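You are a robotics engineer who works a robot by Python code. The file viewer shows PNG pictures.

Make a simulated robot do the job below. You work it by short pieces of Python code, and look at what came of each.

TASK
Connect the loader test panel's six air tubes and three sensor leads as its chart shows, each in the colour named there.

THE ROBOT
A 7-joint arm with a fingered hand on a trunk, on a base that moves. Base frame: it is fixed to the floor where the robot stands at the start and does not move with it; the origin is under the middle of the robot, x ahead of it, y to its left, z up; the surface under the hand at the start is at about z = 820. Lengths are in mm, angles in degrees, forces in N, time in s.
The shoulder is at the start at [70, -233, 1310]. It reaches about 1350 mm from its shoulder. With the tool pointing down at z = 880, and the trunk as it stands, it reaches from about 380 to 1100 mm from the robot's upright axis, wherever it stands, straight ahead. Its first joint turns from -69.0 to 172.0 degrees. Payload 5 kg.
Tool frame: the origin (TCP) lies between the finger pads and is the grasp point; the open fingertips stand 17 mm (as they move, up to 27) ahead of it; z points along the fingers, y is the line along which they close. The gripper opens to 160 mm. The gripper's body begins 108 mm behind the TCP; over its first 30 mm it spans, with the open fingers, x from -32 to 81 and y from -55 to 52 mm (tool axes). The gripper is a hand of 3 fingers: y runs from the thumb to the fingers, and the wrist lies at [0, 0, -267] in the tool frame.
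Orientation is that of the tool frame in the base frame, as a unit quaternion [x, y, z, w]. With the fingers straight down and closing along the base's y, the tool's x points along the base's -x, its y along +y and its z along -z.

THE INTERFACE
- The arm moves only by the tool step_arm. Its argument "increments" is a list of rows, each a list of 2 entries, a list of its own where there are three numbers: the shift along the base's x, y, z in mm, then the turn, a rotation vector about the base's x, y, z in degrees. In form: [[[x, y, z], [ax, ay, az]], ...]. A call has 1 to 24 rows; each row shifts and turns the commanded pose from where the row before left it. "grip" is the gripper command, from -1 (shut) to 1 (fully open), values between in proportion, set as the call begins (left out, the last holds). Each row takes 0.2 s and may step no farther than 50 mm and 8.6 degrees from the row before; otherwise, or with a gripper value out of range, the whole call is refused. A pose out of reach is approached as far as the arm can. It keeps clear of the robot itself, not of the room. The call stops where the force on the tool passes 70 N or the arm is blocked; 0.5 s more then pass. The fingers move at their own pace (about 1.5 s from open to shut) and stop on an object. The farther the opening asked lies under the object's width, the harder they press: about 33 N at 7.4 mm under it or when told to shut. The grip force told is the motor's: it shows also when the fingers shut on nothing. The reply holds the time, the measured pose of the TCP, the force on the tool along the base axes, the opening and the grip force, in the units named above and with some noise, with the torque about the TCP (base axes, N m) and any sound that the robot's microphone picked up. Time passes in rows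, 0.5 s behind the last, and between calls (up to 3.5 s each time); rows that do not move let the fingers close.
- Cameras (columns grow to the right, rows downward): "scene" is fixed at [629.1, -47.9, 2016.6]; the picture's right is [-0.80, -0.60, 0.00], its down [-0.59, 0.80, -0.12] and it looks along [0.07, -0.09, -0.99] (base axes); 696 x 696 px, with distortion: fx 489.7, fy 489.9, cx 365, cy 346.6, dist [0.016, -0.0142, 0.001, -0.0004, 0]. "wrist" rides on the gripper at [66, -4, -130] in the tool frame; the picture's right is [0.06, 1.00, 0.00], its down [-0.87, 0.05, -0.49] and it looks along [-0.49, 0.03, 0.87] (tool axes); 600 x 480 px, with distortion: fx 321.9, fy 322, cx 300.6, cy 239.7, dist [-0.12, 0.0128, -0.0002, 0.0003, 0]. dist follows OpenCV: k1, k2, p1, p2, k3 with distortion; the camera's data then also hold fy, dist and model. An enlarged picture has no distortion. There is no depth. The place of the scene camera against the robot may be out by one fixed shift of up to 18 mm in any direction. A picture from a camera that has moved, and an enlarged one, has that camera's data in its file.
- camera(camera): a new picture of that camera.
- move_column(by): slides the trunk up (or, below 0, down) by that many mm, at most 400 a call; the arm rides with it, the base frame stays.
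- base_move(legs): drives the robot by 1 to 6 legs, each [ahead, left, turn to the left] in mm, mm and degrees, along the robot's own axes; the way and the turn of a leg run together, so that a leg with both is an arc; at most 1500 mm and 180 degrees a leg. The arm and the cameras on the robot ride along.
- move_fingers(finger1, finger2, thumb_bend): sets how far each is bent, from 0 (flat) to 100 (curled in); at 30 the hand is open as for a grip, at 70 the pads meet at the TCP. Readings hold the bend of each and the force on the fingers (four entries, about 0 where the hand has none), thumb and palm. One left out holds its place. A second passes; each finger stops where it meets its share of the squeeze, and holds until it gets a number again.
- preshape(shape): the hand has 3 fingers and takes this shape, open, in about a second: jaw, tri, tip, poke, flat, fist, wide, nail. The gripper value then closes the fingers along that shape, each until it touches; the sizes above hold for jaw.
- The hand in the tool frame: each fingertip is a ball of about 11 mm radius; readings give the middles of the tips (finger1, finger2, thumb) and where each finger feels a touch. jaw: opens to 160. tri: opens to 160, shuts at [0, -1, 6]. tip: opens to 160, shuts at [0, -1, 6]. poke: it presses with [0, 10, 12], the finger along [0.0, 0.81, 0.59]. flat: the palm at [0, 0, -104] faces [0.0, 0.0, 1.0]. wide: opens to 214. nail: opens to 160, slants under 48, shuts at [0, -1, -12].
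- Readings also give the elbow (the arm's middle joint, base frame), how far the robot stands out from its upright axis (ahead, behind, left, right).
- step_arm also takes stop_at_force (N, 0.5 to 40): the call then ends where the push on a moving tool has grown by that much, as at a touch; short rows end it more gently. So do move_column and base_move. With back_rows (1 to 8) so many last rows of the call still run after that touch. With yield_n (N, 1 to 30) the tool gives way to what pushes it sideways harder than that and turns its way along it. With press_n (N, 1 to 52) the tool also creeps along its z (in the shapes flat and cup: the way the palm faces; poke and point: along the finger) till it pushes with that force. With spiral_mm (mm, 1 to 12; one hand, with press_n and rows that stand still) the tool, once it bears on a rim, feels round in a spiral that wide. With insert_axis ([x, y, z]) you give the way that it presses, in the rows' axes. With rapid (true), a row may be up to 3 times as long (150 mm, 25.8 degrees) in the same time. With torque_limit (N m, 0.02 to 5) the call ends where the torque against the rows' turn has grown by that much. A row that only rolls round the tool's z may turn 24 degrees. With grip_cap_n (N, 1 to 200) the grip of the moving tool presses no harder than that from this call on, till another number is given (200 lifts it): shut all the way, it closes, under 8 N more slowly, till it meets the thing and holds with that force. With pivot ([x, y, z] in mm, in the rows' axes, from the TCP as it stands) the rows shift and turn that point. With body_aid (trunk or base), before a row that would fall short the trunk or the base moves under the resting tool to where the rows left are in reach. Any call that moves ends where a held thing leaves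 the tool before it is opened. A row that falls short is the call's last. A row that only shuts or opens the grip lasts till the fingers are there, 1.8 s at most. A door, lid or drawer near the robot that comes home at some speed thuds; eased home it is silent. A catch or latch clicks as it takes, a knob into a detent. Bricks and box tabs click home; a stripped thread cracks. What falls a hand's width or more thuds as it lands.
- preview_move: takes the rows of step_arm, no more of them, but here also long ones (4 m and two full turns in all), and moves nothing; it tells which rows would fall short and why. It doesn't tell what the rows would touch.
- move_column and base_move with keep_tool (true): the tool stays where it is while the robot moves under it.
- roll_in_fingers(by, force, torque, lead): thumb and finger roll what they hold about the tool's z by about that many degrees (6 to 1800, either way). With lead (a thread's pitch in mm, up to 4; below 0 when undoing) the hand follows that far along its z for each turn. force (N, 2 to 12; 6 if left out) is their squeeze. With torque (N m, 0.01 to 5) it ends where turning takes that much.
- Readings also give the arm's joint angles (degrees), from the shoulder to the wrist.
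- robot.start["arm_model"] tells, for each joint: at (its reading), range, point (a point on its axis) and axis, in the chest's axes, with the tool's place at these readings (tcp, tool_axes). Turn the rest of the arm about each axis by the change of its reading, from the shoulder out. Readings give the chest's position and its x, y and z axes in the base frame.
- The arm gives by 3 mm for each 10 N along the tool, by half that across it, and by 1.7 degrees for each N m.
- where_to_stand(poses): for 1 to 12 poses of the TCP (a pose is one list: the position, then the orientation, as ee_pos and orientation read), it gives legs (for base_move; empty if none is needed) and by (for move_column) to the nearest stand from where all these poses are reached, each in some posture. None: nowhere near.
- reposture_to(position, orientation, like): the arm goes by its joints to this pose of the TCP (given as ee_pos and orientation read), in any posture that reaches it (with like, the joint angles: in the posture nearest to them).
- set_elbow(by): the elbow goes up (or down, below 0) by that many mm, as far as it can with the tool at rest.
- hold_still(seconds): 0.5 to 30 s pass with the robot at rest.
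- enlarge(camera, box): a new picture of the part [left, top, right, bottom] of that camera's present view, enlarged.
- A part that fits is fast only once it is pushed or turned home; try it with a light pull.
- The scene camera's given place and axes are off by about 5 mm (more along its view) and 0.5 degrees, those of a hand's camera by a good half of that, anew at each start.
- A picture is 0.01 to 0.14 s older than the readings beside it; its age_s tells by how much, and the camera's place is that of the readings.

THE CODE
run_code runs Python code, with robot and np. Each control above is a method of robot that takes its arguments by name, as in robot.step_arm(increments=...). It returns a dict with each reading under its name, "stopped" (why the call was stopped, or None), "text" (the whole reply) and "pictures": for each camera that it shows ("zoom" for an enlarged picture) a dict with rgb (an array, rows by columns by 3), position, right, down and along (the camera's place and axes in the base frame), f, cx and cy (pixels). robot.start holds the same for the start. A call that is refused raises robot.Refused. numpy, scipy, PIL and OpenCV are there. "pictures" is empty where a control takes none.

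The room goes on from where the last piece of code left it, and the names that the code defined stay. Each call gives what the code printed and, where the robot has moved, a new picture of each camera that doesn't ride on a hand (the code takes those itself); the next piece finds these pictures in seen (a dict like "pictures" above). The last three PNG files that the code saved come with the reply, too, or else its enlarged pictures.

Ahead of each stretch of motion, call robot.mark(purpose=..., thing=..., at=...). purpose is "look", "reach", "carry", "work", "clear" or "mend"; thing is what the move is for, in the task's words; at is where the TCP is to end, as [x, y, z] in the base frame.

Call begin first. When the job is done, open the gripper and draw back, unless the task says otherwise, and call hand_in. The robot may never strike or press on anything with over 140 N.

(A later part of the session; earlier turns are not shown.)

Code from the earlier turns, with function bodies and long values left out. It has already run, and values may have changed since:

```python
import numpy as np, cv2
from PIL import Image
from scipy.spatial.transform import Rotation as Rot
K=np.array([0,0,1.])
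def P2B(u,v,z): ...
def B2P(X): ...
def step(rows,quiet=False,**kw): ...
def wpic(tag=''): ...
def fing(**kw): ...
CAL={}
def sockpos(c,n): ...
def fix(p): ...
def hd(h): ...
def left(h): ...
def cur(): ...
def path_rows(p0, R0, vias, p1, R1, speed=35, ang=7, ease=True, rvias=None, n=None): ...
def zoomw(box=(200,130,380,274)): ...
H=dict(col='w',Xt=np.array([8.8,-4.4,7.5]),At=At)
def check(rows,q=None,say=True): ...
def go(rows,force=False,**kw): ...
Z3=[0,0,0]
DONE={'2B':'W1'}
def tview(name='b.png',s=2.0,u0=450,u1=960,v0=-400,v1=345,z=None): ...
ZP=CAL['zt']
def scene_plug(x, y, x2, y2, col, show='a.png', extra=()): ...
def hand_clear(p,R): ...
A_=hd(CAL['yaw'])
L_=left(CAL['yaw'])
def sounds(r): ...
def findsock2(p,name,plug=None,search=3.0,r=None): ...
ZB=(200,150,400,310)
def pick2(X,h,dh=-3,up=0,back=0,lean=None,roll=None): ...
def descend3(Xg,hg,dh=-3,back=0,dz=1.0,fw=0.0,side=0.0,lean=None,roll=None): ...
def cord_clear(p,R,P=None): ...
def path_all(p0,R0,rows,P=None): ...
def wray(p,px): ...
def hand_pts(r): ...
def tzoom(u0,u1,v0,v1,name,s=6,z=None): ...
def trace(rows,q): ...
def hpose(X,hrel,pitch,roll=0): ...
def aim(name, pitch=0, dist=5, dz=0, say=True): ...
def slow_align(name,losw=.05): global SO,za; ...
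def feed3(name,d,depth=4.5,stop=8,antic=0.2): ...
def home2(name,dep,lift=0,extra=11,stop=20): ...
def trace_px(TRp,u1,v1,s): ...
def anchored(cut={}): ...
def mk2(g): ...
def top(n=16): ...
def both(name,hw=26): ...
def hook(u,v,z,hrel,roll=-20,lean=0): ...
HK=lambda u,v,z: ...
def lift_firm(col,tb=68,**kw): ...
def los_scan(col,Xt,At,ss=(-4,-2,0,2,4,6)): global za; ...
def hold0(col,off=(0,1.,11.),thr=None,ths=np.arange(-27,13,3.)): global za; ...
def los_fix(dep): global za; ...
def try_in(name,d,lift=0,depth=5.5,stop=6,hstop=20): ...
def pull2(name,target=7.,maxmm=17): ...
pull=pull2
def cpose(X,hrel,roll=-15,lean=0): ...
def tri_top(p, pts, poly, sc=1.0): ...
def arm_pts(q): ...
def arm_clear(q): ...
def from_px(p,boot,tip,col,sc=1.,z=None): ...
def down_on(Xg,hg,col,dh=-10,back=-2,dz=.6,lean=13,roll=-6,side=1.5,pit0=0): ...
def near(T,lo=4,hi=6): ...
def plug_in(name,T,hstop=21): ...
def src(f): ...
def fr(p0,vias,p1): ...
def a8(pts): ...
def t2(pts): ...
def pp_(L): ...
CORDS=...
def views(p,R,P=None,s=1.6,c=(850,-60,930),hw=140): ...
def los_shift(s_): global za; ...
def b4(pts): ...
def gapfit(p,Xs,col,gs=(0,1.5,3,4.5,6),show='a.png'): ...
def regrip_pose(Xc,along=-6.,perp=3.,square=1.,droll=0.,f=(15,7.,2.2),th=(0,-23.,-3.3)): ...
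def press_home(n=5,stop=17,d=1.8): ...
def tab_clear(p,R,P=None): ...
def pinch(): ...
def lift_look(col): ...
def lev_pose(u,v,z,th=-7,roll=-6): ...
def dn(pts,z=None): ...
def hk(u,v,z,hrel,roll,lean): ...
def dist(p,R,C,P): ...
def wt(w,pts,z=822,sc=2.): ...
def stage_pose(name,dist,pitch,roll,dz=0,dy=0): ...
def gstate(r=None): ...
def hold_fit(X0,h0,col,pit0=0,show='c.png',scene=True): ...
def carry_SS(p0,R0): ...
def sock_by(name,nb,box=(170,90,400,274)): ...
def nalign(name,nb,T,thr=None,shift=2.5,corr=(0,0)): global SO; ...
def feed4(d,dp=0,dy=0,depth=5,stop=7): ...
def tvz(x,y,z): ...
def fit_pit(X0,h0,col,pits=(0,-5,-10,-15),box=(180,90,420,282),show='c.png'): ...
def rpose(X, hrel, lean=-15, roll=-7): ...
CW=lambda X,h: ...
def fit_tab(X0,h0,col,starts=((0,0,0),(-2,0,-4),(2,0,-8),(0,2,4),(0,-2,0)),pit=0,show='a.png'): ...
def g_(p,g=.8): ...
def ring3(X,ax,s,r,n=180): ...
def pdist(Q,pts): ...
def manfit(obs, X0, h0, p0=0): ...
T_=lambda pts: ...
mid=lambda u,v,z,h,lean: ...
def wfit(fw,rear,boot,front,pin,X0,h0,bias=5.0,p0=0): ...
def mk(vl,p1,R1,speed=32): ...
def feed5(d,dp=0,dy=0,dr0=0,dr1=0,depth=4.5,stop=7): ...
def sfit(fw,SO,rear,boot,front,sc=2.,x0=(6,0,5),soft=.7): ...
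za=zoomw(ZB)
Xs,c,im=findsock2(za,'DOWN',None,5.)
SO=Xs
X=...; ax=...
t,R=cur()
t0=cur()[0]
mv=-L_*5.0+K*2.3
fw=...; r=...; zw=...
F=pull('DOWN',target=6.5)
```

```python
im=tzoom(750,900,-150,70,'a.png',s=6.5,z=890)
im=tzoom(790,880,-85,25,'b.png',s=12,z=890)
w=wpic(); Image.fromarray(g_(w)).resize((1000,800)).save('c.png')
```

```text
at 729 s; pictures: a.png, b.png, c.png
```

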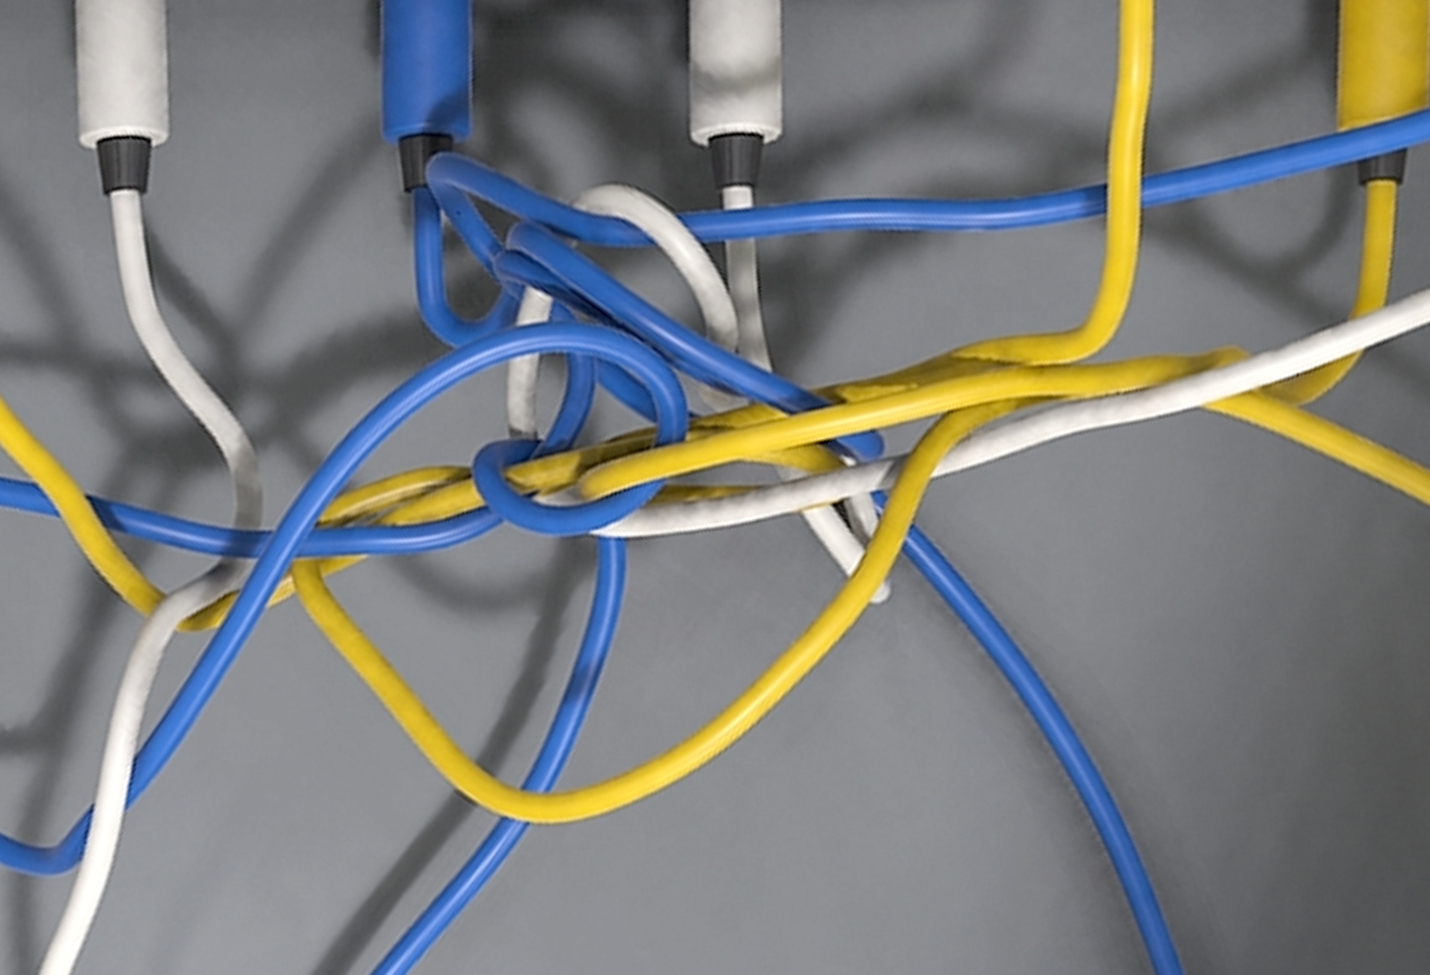

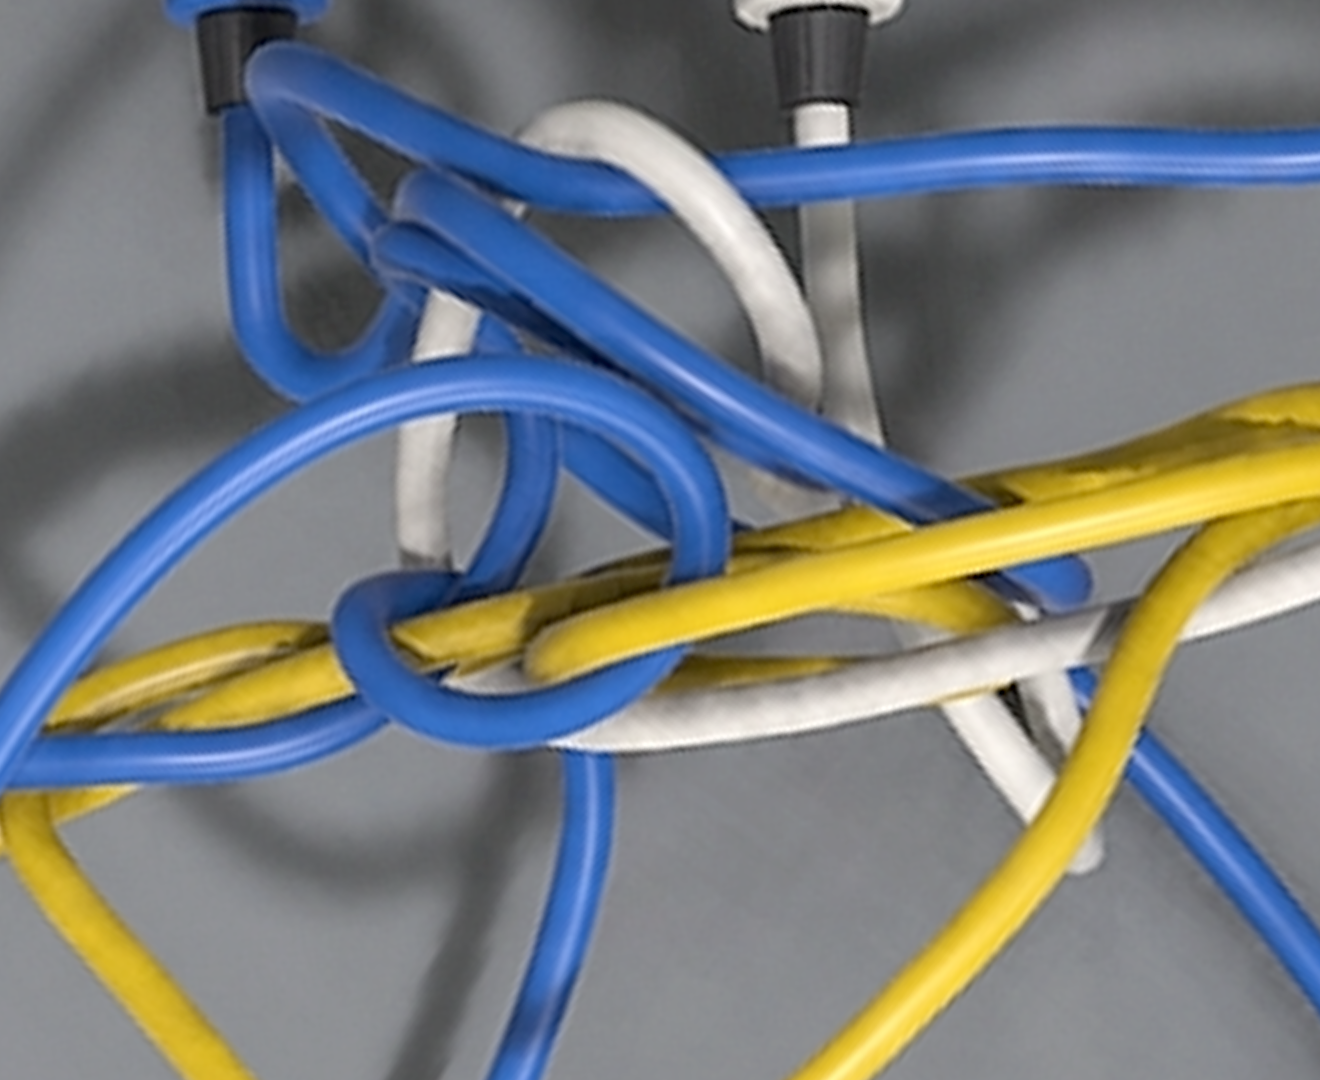

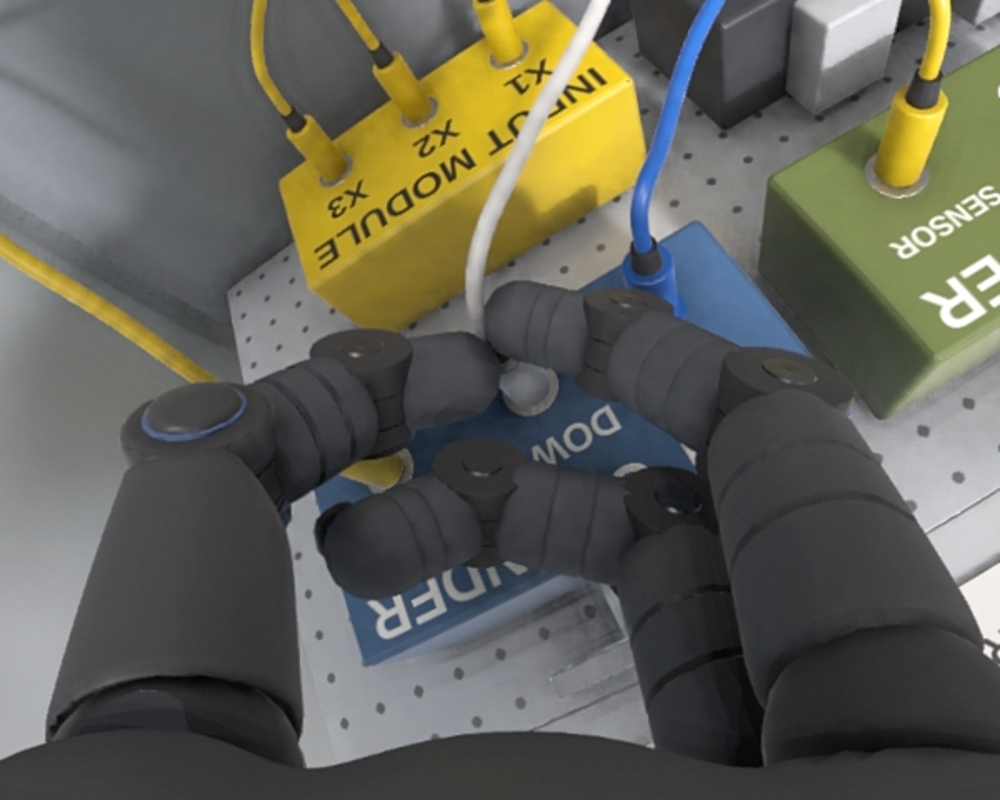

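```python
XB,hB=scene_plug(963,462,998,552,'b'); hB=hB%360
for k in ('SS','B2','Y2','X3','GS','UP','B3','B1','B2b','LS'): CORDS.pop(k,None)
CORDS['SS']=T_([(476,70,1024),(485,125,1018),(530,185,990),(575,250,945),(615,290,910)])
CORDS['B2']=T_([(305,155,873),(335,200,874),(420,228,880),(520,243,890),(640,265,905),(715,260,910)])
CORDS['W3']=dn([(875,-210,1024),(860,-203,1020),(848,-185,1008)]+[tuple(tvz(1050,182,985)),tuple(tvz(900,230,945)),tuple(tvz(760,258,912))])
CORDS['X3']=T_([(1207,150,873),(1190,220,868),(1100,265,880),(980,225,925),(880,215,948),(830,295,945),(740,352,935),(690,320,920),(655,275,905)])
CORDS['GS']=T_([(927,70,1024),(925,140,1015),(915,200,975),(850,215,945)])
CORDS['UP']=T_([(1141,65,1024),(1125,100,1020),(1020,130,995),(860,160,960),(750,160,940)])
CORDS['B1']=T_([(497,150,873),(505,290,850),(570,368,845),(630,300,895),(700,215,950),(760,205,955),(770,250,930)])
CORDS['LS']=T_([(1390,70,1024),(1395,200,1005),(1403,400,930),(1440,530,860),(1475,575,830),(1420,440,825),(1250,355,835),(1120,240,865),(1112,150,873)])
ph,Rh=pick2(XB,hB-180,-8,28,-6,-15,-7); Po=hand_pts({'fingertips':[[15,20.6,5.5],0,[0,-22,-3]]})
for up in (28,0): print({k:dist(ph-K*(28-up),Rh,C,Po) for k,C in CORDS.items()})
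p0,R0=cur(); vias=[p0-A_*10+K*18,p0-A_*65+K*28+L_*10,P2B(745,-165,975)]
f=fr(p0,vias,ph); rows=path_rows(p0,R0,vias,ph,Rh,speed=32,ang=7,rvias=[(f[0],R0)]); check(rows); path_all(p0,R0,rows,Po)
```

```text
plug [ 708.32 -144.56  826.63] heading rel -156.4
{'X2': (76.9, 'thd'), 'SS': (167.3, 'f1d'), 'B2': (139.1, 'f1d'), 'W3': (92.6, 'f2m'), 'X3': (83.8, 'f2d'), 'GS': (106.7, 'f2m'), 'UP': (125.9, 'f2m'), 'B1': (121.8, 'f2m'), 'LS': (85.4, 'thm')}
{'X2': (72.9, 'thm'), 'SS': (171.4, 'f1m'), 'B2': (139.4, 'f2m'), 'W3': (100.3, 'f2m'), 'X3': (84.3, 'f2d'), 'GS': (115.3, 'palm'), 'UP': (132.9, 'palm'), 'B1': (124.5, 'f2m'), 'LS': (83.6, 'palm')}
sim: rows 11 margin 21 clear 67 ok True end [  15.  105. -126.  104.   40.   -9.   77.] elbow [ 633. -103. 1606.]
0 [ 875. -212. 1044.] box (22.6, 'f1d') wall 99 tab 207 {'UP': (13.3, 'f1tip'), 'LS': (19.4, 'thd'), 'DOWN': (10.1, 'thtip')} {'W3': (13, 'thtip'), 'UP': (18, 'f1tip'), 'LS': (19, 'thd')}
1 [ 845. -208. 1053.] box (53.4, 'f1d') wall 99 tab 216 {} {}
2 [ 815. -201. 1055.] box (85.1, 'f1d') wall 102 tab 219 {} {}
3 [ 789. -190. 1042.] box (99, None) wall 110 tab 206 {} {}
4 [ 770. -180. 1020.] box (99, None) wall 117 tab 184 {} {}
5 [ 754. -171.  995.] box (99, None) wall 124 tab 159 {} {}
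6 [ 742. -163.  967.] box (99, None) wall 131 tab 132 {} {}
7 [ 731. -156.  938.] box (99, None) wall 136 tab 103 {} {}
8 [ 724. -151.  909.] box (99, None) wall 140 tab 73 {} {}
9 [ 719. -147.  878.] box (99, None) wall 144 tab 43 {} {}
10 [ 719. -146.  865.] box (99, None) wall 145 tab 30 {} {}
at 729 s; pictures: a.png
```

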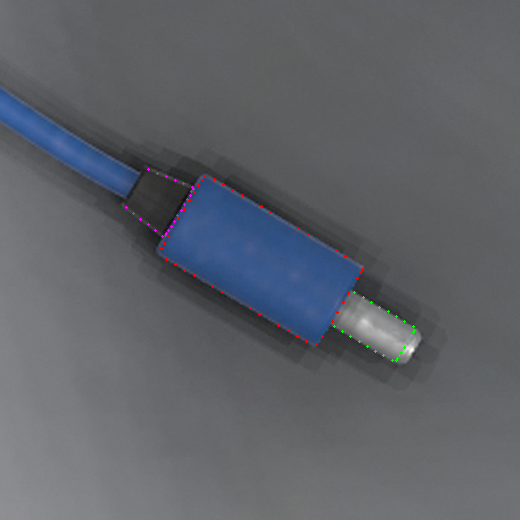

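```python
robot.mark(purpose='clear',thing='white air tube in LIFT CYLINDER DOWN',at=(p0-A_*65+K*28).tolist())
r=fing(finger1=66,thumb_bend=57)
p0,R0=cur(); vias=[p0-A_*10+K*18,p0-A_*65+K*28+L_*10,P2B(745,-165,975)]
f=fr(p0,vias,ph); rows=path_rows(p0,R0,vias,ph,Rh,speed=32,ang=7,rvias=[(f[0],R0)])
r=go(rows[:5]); w1=wpic(); z1=zoomw((330,0,600,216))
robot.mark(purpose='reach',thing='free plug of the blue air tube from 1A',at=(ph-K*28).tolist())
r=go(rows[5:]); r=fing(finger1=65,thumb_bend=61); w2=wpic()
Image.fromarray(np.hstack([g_(w1),g_(w2)])).save('b.png'); Image.fromarray(g_(z1,.7)).resize((1200,960),Image.BICUBIC).save('c.png')
XB,hB=fit_tab(XB,hB,'b')
```

```text
t 729.7 bend [66.0, 100.0, 57.0] tips [[15.1, 19.1, 6.1], [-15.9, -25.9, -52.9], [0.0, -31.5, -1.9]] ff [0.0, 0.1, 0.0, 0.1, 0.0, 0.1] gf 0.1 F(uvz) [-0.79 -0.15 -0.6 ] stop None
sim: rows 5 margin 23 clear 68 ok True end [  14.  120. -124.  112.   39.  -14.   85.] elbow [ 578. -125. 1739.]
t 731.3 P [ 769.32 -178.94 1020.  ] F(uvz) [ 0.57  0.18 -0.3 ] M [-0.02, 0.02, 0.04] open 36.8 gf 0.0 J [14.0, 119.7, -124.3, 112.3, 39.1, -14.6, 85.1] stop: None
sim: rows 6 margin 21 clear 76 ok True end [  15.  105. -126.  103.   40.   -9.   77.] elbow [ 631. -101. 1601.]
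t 732.9 P [ 716.99 -144.69  866.7 ] F(uvz) [-0.92 -0.08  0.  ] M [0.01, -0.01, 0.01] open 36.8 gf 0.1 J [14.8, 104.7, -126.0, 103.6, 40.1, -8.7, 77.1] stop: None
t 733.7 bend [65.0, 100.0, 62.0] tips [[15.0, 20.8, 5.9], [-15.9, -25.9, -52.9], [-0.1, -21.7, -3.3]] ff [0.0, 0.1, 0.1, 0.0, 0.0, 0.0] gf 0.1 F(uvz) [ 0.85 -0.05  0.5 ] stop None
plug [ 706.5 -142.2  826.6] heading 203.5 cost -0.45 balls F,T (along,left,up) [[-7.8, -20.7, 36.1], [2.2, 24.2, 35.7]]
at 734 s; pictures: scene, b.png, c.png, a.png
```

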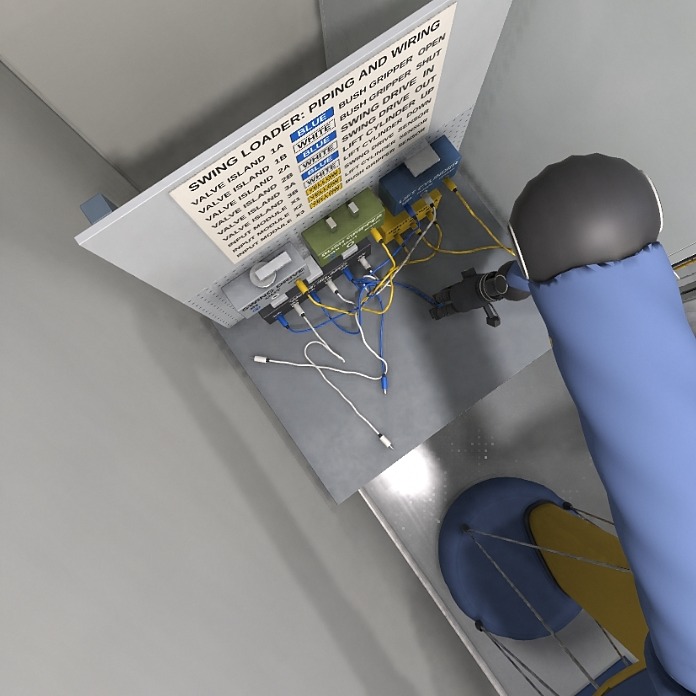

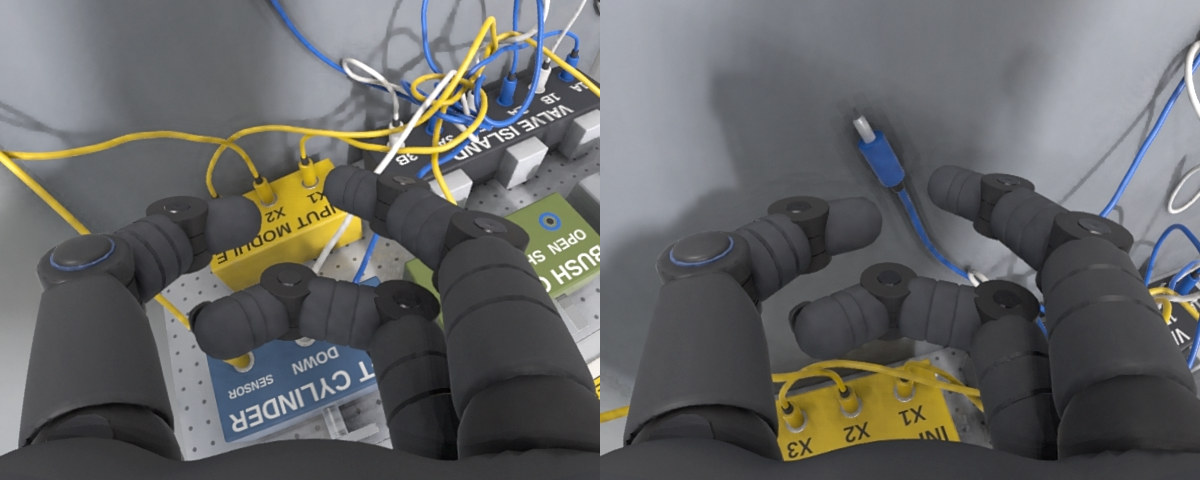

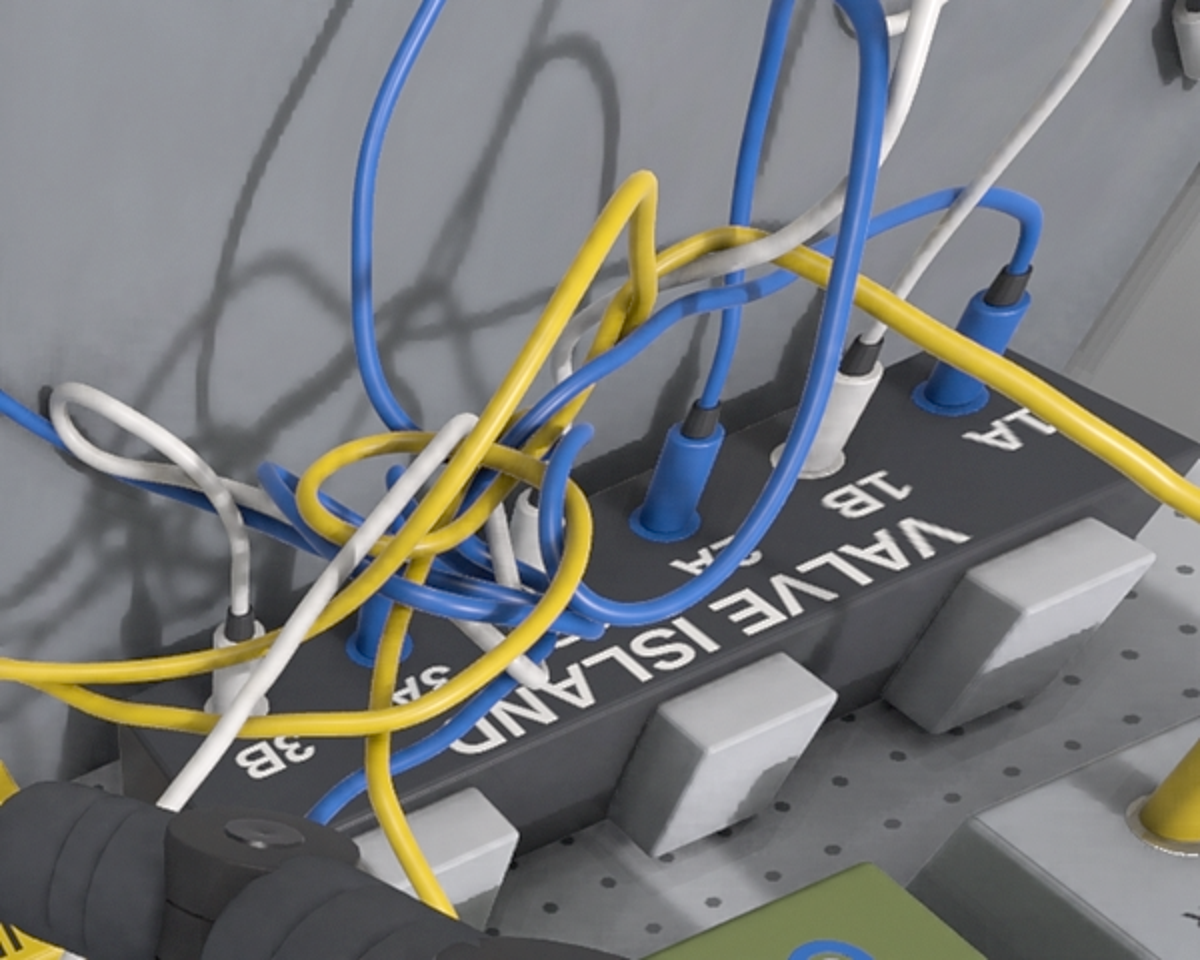

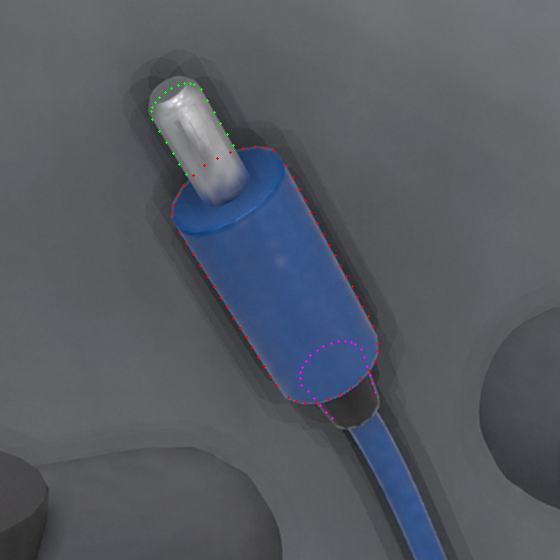

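```python
hr=hB-180
r=descend3(XB+left(hr)*2.0,hr,dh=-8,back=-5.5,dz=.5,lean=-15,roll=-7)
XB,hB=fit_tab(XB,hB,'b',show='b.png')
r=fing(finger1=75)
XB,hB=fit_tab(XB+left(hB)*4,hB,'b'); t,R=cur(); H.update(col='b',Xt=R.inv().apply(XB-t),At=R.inv().apply(hd(hB))); gstate()
```

```text
sim: rows 3 margin 20 clear 91 ok True end [  15.  102. -127.  102.   40.  -10.   78.] elbow [ 636.  -94. 1575.]
t 734.7 P [ 716.58 -144.72  838.5 ] F(uvz) [ 0.92  0.08 -1.  ] M [0.01, -0.03, 0.02] open 30.5 gf 0.0 J [15.0, 101.5, -126.8, 101.4, 40.9, -10.1, 78.1] stop: None
vs plan along,left,z [-0.8 -1.8 -0.2] ff [0.0, 0.1, 0.1, 0.0, 0.1, 0.0] []
plug [ 706.1 -143.9  826.6] heading 203.4 cost -0.38 balls F,T (along,left,up) [[-7.6, -22.4, 8.3], [2.2, 22.6, 7.8]]
t 735.8 bend [75.0, 100.0, 59.0] tips [[14.9, 0.0, -1.0], [-15.9, -25.9, -52.9], [0.3, -23.7, -3.6]] ff [9.8, 0.0, 0.0, 0.0, 9.7, 0.0] gf 9.9 F(uvz) [-0.09  0.29 -0.1 ] stop None
plug [ 707.8 -152.1  826.6] heading 205.7 cost -0.28 balls F,T (along,left,up) [[1.7, -12.0, 8.6], [2.3, 15.9, 7.4]]
  N 9.8 9.7 tips [14.9  0.  -1. ] [  0.3 -23.7  -3.6] dist 28.0 touch [11.8, -5.4, 6.9] [7.3, -18.3, 7.3] apart 13.7 | ahead -2.0 off 8.2
at 736 s; pictures: scene, b.png, a.png
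```

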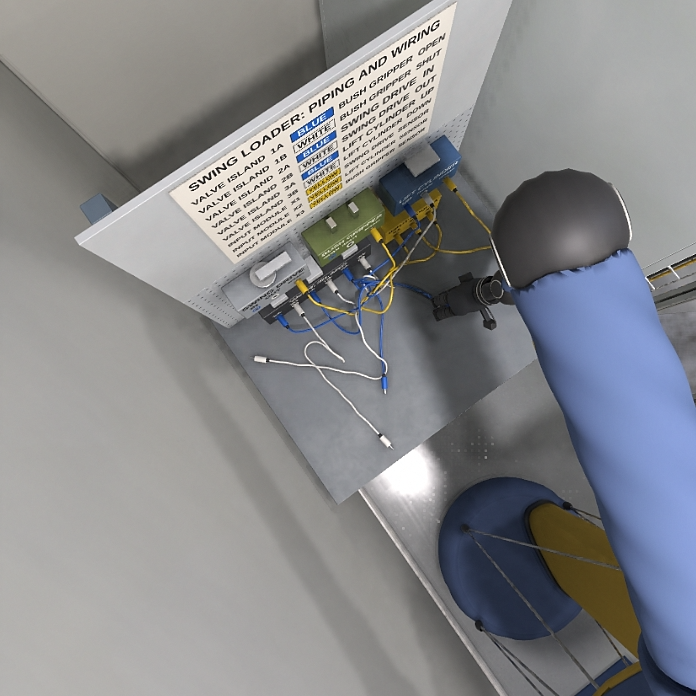

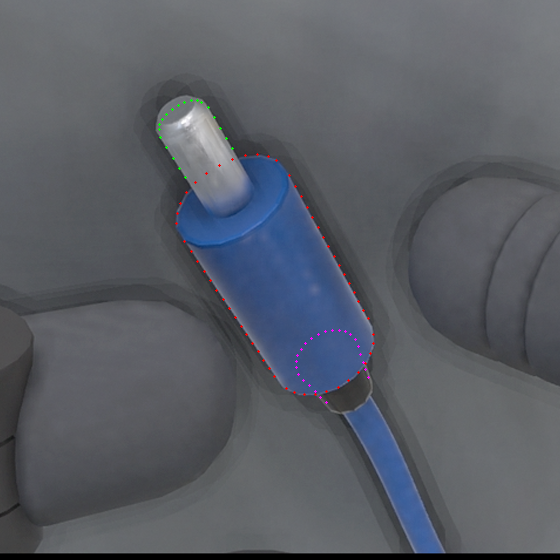

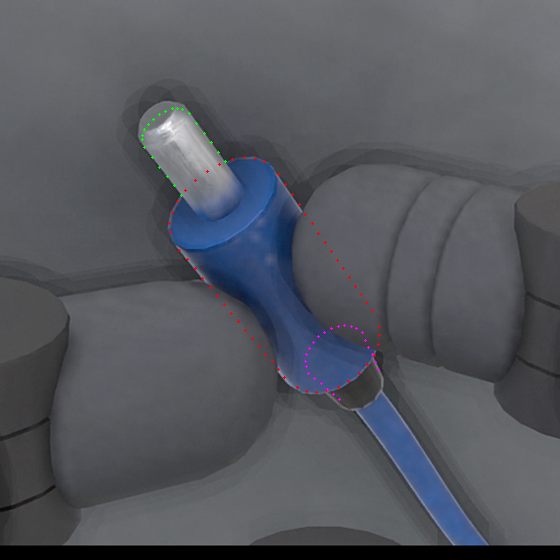

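```python
z1f=fix(z1); tv=tview('b.png')
o,d_=wray(z1f,np.array([645,175])/2.) if 0 else (None,None)
def tri_pt(wp,px,tvxy):
    a,da=np.array(wp['position']),None
    da=np.array(wp['right'])*(px[0]-wp['cx'])/wp['f']+np.array(wp['down'])*(px[1]-wp['cy'])/wp['f']+np.array(wp['along']); da/=np.linalg.norm(da)
    b=np.array(seen['scene']['position']); db=P2B(960-tvxy[1]/2,345-tvxy[0]/2,819.6)-b; db/=np.linalg.norm(db)
    s=np.linalg.lstsq(np.stack([da,-db],1),b-a,rcond=None)[0]; return B2P((a+da*s[0]+b+db*s[1])/2).round(),round(np.linalg.norm(a+da*s[0]-b-db*s[1]),1)
print('X3 apex',tri_pt(z1f,(645/2,178/2),(725,348)),'W3 loop',tri_pt(z1f,(62/2,395/2),(843,280)),'B1 top',tri_pt(z1f,(640/2,612/2),(745,200)),'W3 bend',tri_pt(z1f,(470/2,418/2),(735,252)))
for u in (600,620,640,660):
  for v,h in ((-60,195),(-100,200),(-100,215),(-150,205),(-150,220)):
    pq,Rq=pick2(P2B(u,v,ZP),h-17.5,-12,0,0,7,-5); o=[min(dist(pq+K*k,Rq,C,Po)[0] for k in (0,26,50)) for C in (CORDS['X3'],CORDS['W3'],CORDS['B1'],CORDS['GS'])]
    rear=np.array([u-22*np.cos(np.radians(h)),v-22*np.sin(np.radians(h)),827]); print(u,v,h,o,'len',round(np.linalg.norm(rear-[845,-12,940])))
```

```text
X3 apex (array([768.,  -2., 926.]), np.float64(5.4)) W3 loop (array([819., -75., 830.]), np.float64(0.9)) B1 top (array([830.,  -7., 963.]), np.float64(0.4)) W3 bend (array([817., -10., 905.]), np.float64(2.7))
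600 -60 195 [20.1, 55.8, 56.1, 71.5] len 254
600 -100 200 [35.1, 61.7, 67.9, 71.0] len 264
600 -100 215 [30.9, 71.9, 72.1, 83.7] len 265
600 -150 205 [57.6, 70.1, 94.6, 81.0] len 283
600 -150 220 [55.0, 80.9, 88.8, 88.8] len 283
620 -60 195 [5.7, 36.0, 36.7, 52.2] len 237
620 -100 200 [18.0, 42.1, 51.8, 51.0] len 247
620 -100 215 [14.9, 52.5, 52.6, 64.1] len 248
620 -150 205 [40.5, 50.6, 76.1, 62.7] len 267
620 -150 220 [37.9, 61.2, 70.7, 69.0] len 267
640 -60 195 [3.0, 16.3, 18.8, 33.1] len 220
640 -100 200 [5.8, 23.1, 39.6, 31.0] len 231
640 -100 215 [1.4, 32.9, 33.1, 45.0] len 231
640 -150 205 [23.4, 31.3, 57.3, 45.9] len 252
640 -150 220 [20.8, 41.7, 54.1, 49.5] len 252
660 -60 195 [2.0, 2.9, 5.7, 14.5] len 203
660 -100 200 [3.0, 9.3, 29.9, 11.1] len 215
660 -100 215 [2.1, 14.6, 13.8, 27.1] len 215
660 -150 205 [6.5, 13.2, 39.8, 32.9] len 238
660 -150 220 [7.0, 23.0, 40.6, 30.5] len 237
at 736 s; pictures: b.png
```

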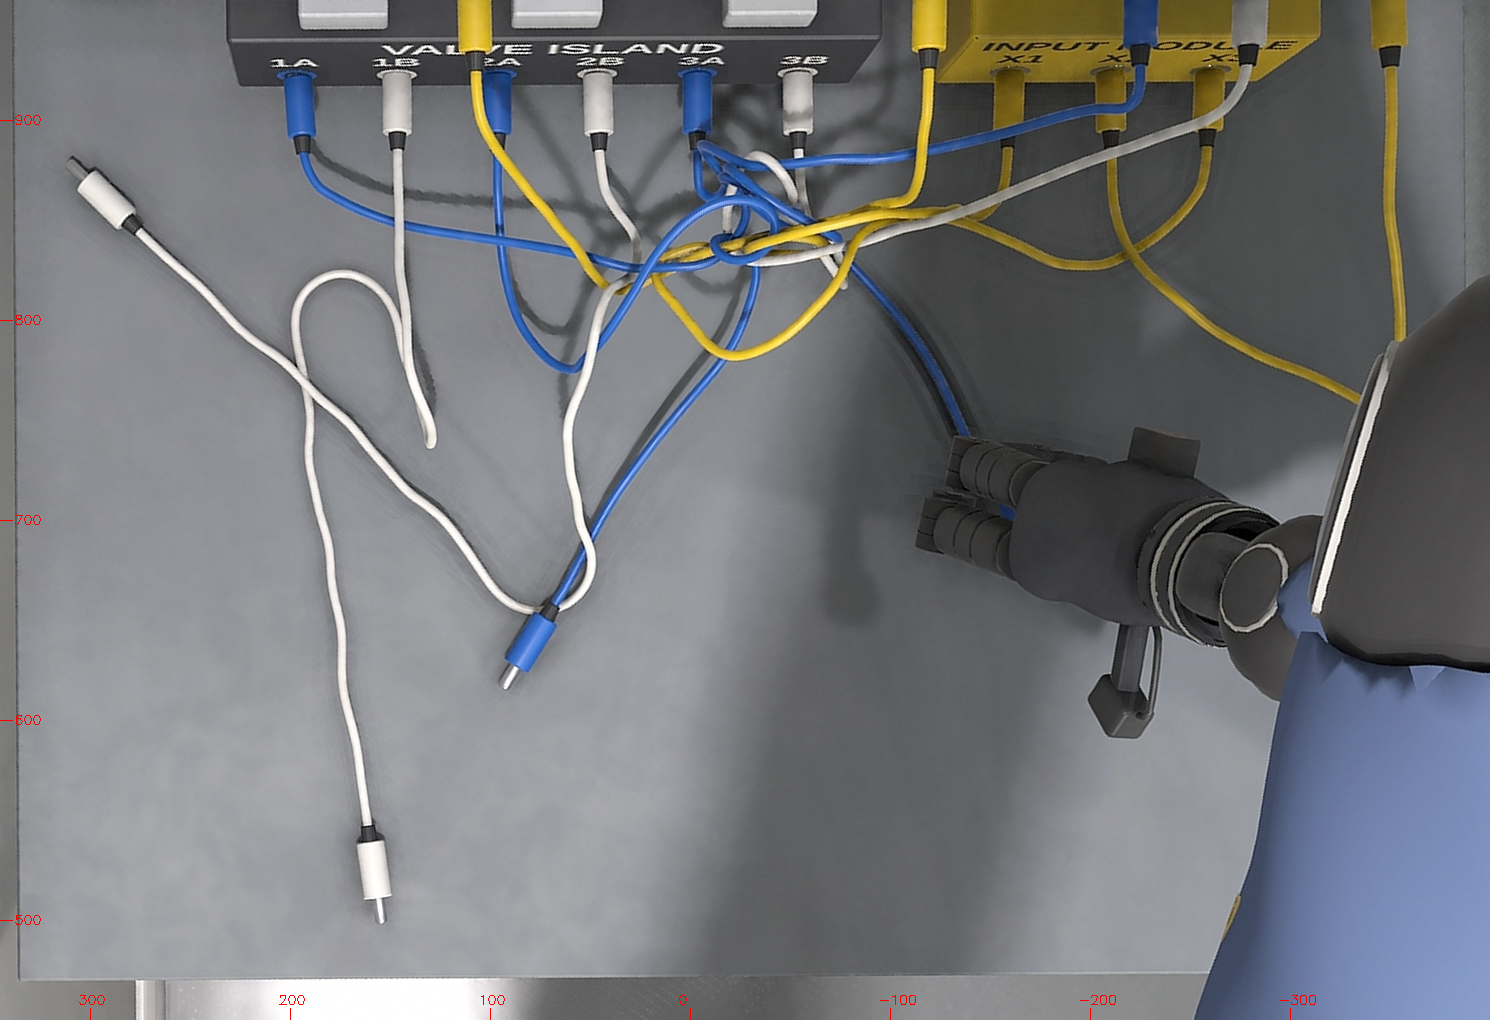

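```python
p0,R0=cur(); Xe=P2B(565,-140,833); pe=p0+(Xe-XB)
robot.mark(purpose='work',thing='draw slack of the blue air tube from 1A out of the tangle',at=pe.tolist())
rows=path_rows(p0,R0,[p0+K*5+(pe-p0)*.06],pe,R0,speed=14)
r=go(rows,stop_at_force=4.); print(B2P(cur()[0]-p0).round(),r['finger forces'],r['fingertips'],r['touch'],sounds(r))
tview('b.png'); z=zoomw((200,110,400,270)); Image.fromarray(g_(z)).save('a.png')
```

```text
sim: rows 12 margin 15 clear 91 ok True end [  14.   99. -132.  116.   51.  -22.   65.] elbow [ 641.  -89. 1548.]
t 742.1 P [ 573.65 -131.69  845.9 ] F(uvz) [ 0.22 -0.35  0.3 ] M [-0.01, -0.03, 0.01] open 12.7 gf 11.4 J [5.6, 97.7, -124.9, 116.0, 52.5, -22.4, 66.1] stop: None
[-143.   13.    7.] [10.8, 0.0, 0.1, 0.0, 11.0, 0.0] [[14.9, 0.0, -1.0], [-15.9, -25.9, -52.9], [-0.6, -23.2, -4.2]] [[11.4, -6.1, 6.2], None, [7.4, -18.2, 6.8]] []
at 743 s; pictures: scene, b.png, a.png
```

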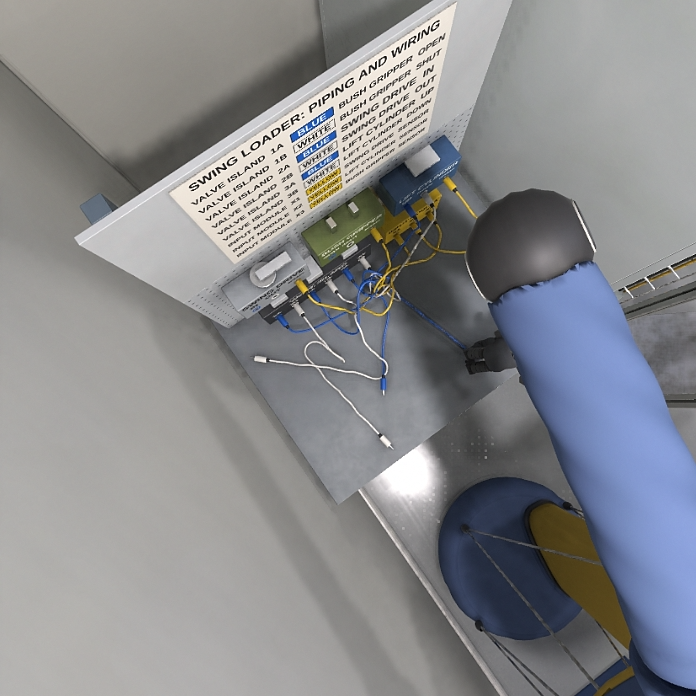

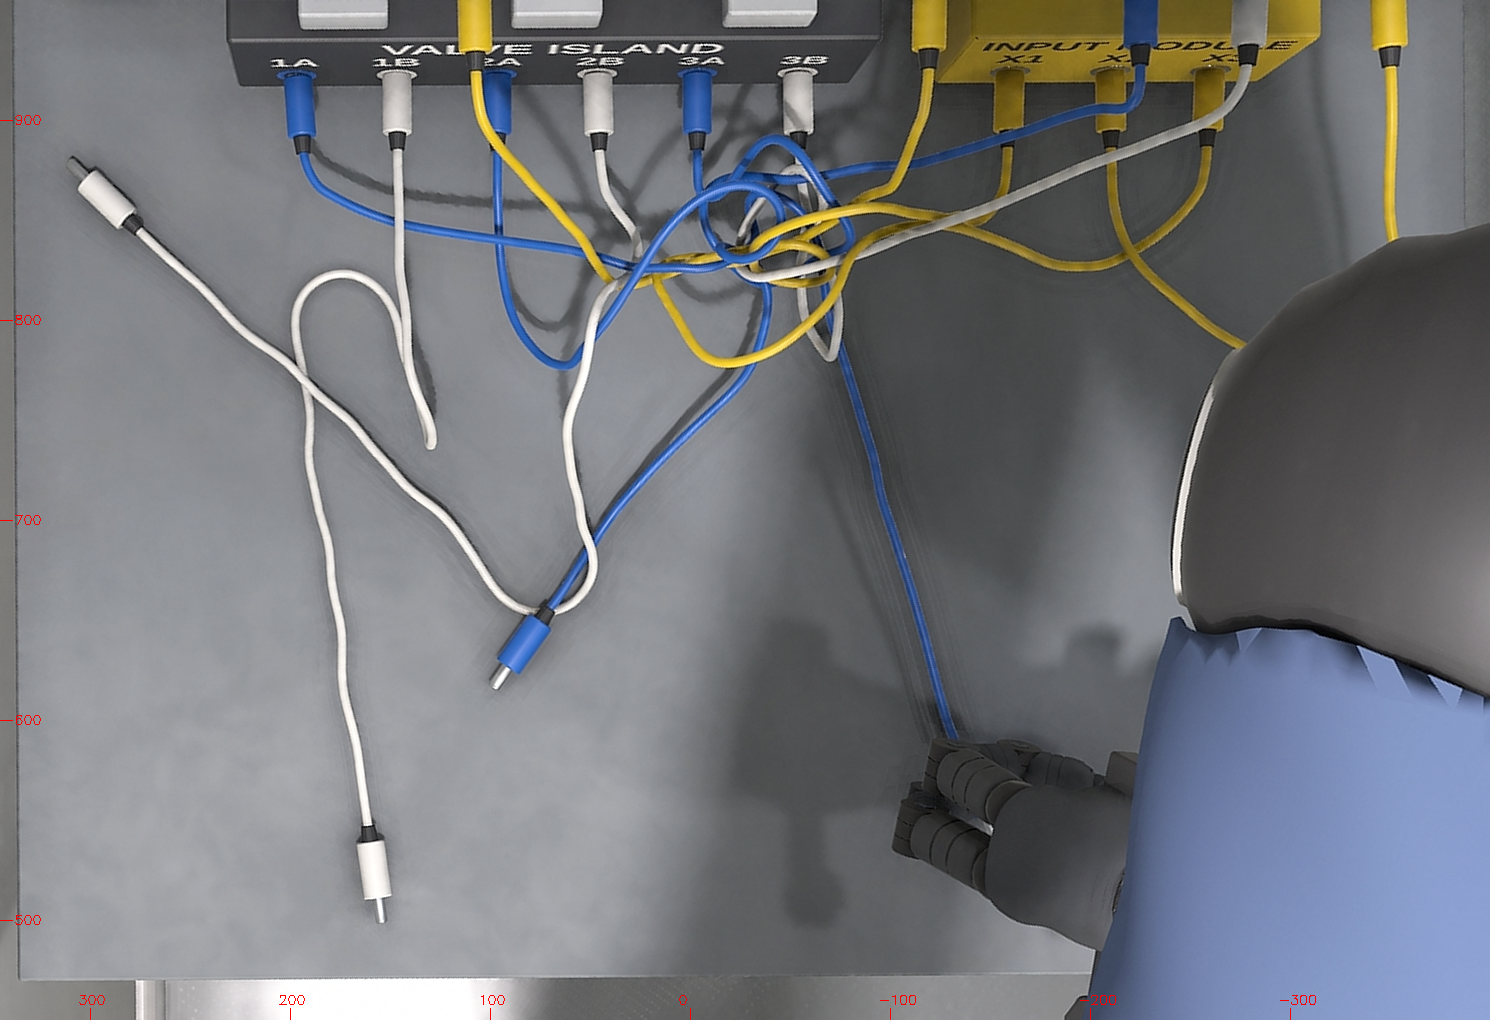

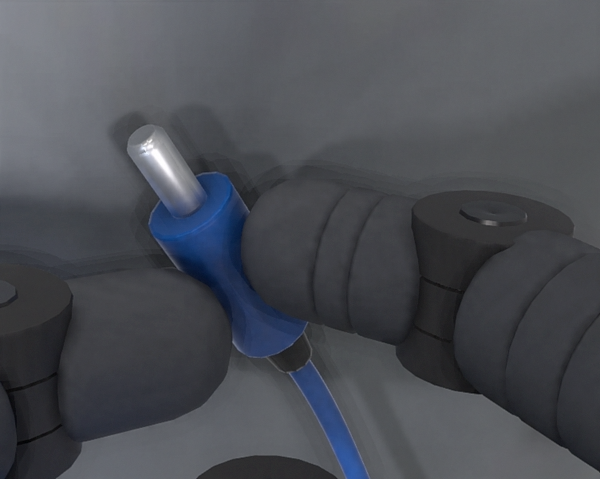

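```python
p1,R1=cur(); robot.mark(purpose='carry',thing='lay the blue plug down to regrip it',at=(p1-K*6).tolist())
r=step([[(-K*3.5).tolist(),Z3],[(-K*2.5).tolist(),Z3]]); r=fing(finger1=65,thumb_bend=56)
tview('b.png')
```

```text
t 743.2 P [ 573.72 -131.57  839.3 ] F(uvz) [1.4  0.23 0.4 ] M [0.01, 0.01, -0.01] open 12.7 gf 11.3 J [5.5, 97.1, -125.0, 115.4, 52.6, -22.6, 66.4] stop: None
t 744.5 bend [64.0, 100.0, 58.0] tips [[14.9, 20.9, 7.4], [-15.9, -25.9, -52.9], [-0.5, -28.3, -2.7]] ff [0.0, 0.0, 0.1, 0.0, 0.1, 0.0] gf 0.0 F(uvz) [0.14 0.57 0.2 ] stop None
at 745 s; pictures: scene, b.png
```

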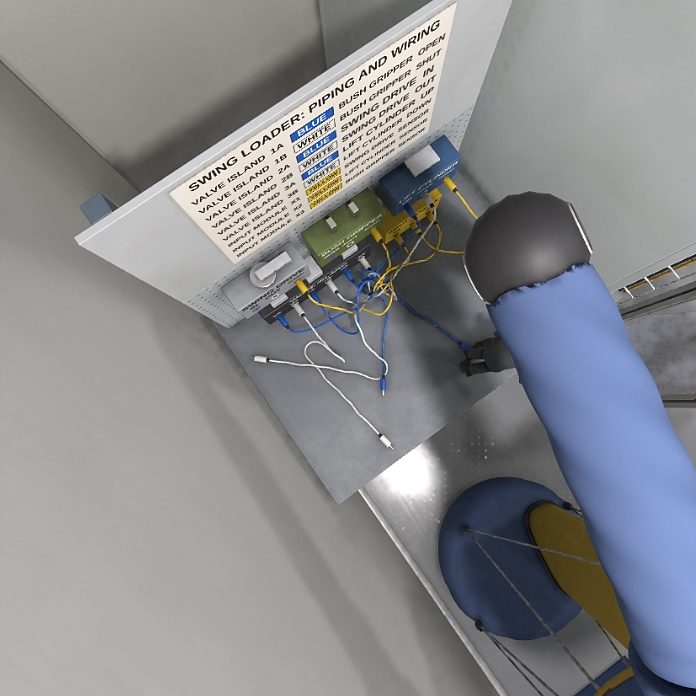

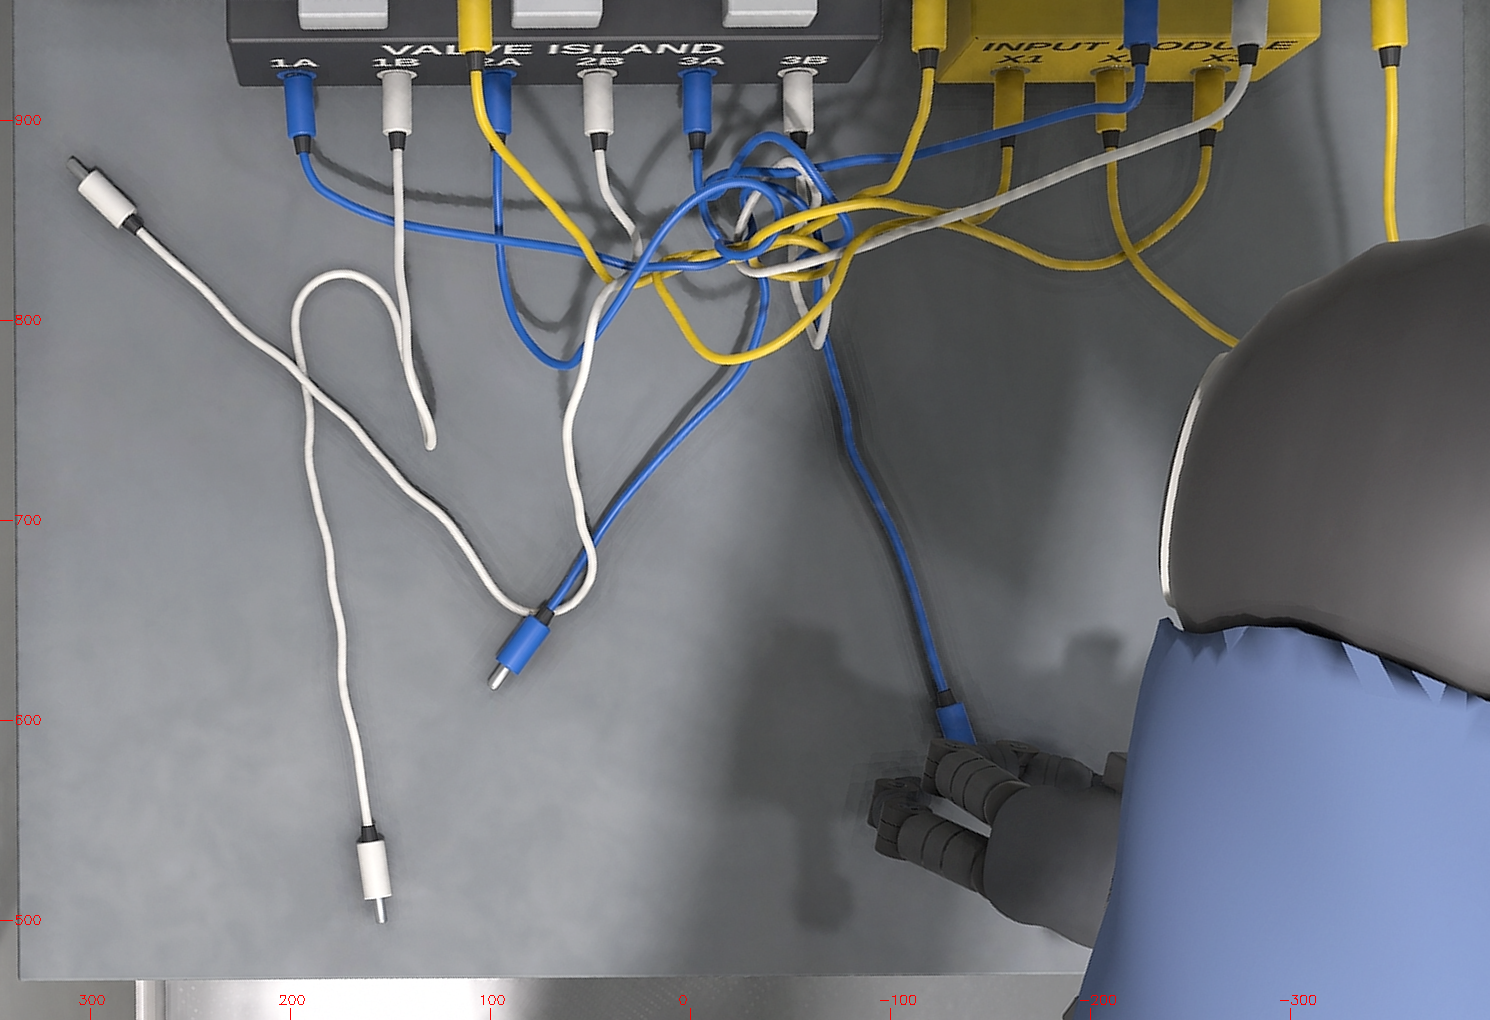

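```python
XB,hB=fit_tab(P2B(594,-134,ZP),197-17.5,'b',starts=((0,0,0),(-3,0,-4),(3,0,0),(0,3,4),(0,-3,0)))
p0,R0=cur(); ph,Rh=pick2(XB,hB,-12,26,0,7,-5)
vs=[mid(565,-128,865,30,-12),mid(578,-95,893,85,-5),mid(588,-105,893,135,2)]
f=fr(p0,[v[0] for v in vs],ph); rows=path_rows(p0,R0,[v[0] for v in vs],ph,Rh,speed=34,ang=8.4,rvias=[(a,v[1]) for a,v in zip(f,vs)])
print(len(rows)); check(rows); trace(rows,None)
p=np.array(p0); R=R0; m=[]
for d_,rv in rows:
    p=p+d_; R=Rot.from_rotvec(np.radians(rv))*R; m.append((cord_clear(p,R,Po),round(hand_clear(p,R)['wall'])))
print(m)
```

```text
plug [ 591.6 -132.4  826.6] heading 198.5 cost -0.43 balls F,T (along,left,up) [[21.2, -33.3, 8.3], [29.6, 18.5, 6.8]]
22
sim: rows 22 margin 19 clear 46 ok True end [-38. 103. -56.  92. -21.  45. -90.] elbow [ 654.   22. 1560.]
     [   5.   98. -126.  116.   56.  -20.   61.] 21 79 [ 643.  -77. 1543.]
     [   2.   99. -128.  112.   63.   -5.   41.] 19 47 [ 642.  -77. 1557.]
     [   1.  102. -123.  108.   59.    9.   25.] 24 55 [ 639.  -74. 1582.]
     [  -0.  103. -118.  102.   53.   23.    9.] 29 72 [ 639.  -68. 1591.]
     [  -4.  103. -110.   96.   44.   38.   -9.] 37 104 [ 641.  -58. 1593.]
     [-11. 104. -96.  93.  26.  49. -34.] 43 108 [ 643.  -35. 1598.]
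     [-26. 104. -74.  92.  -0.  51. -66.] 40 91 [ 649.    1. 1586.]
     [-38. 103. -56.  92. -21.  45. -90.] 28 104 [ 654.   22. 1560.]
     [-38. 103. -56.  92. -21.  45. -90.] 28 104 [ 654.   22. 1560.]
[({}, 155), ({}, 147), ({}, 139), ({}, 137), ({}, 140), ({}, 146), ({}, 152), ({}, 152), ({}, 152), ({}, 152), ({}, 155), ({}, 158), ({}, 162), ({}, 168), ({}, 177), ({}, 187), ({}, 198), ({}, 212), ({}, 215), ({}, 216), ({}, 219), ({}, 220)]
at 745 s; pictures: a.png
```

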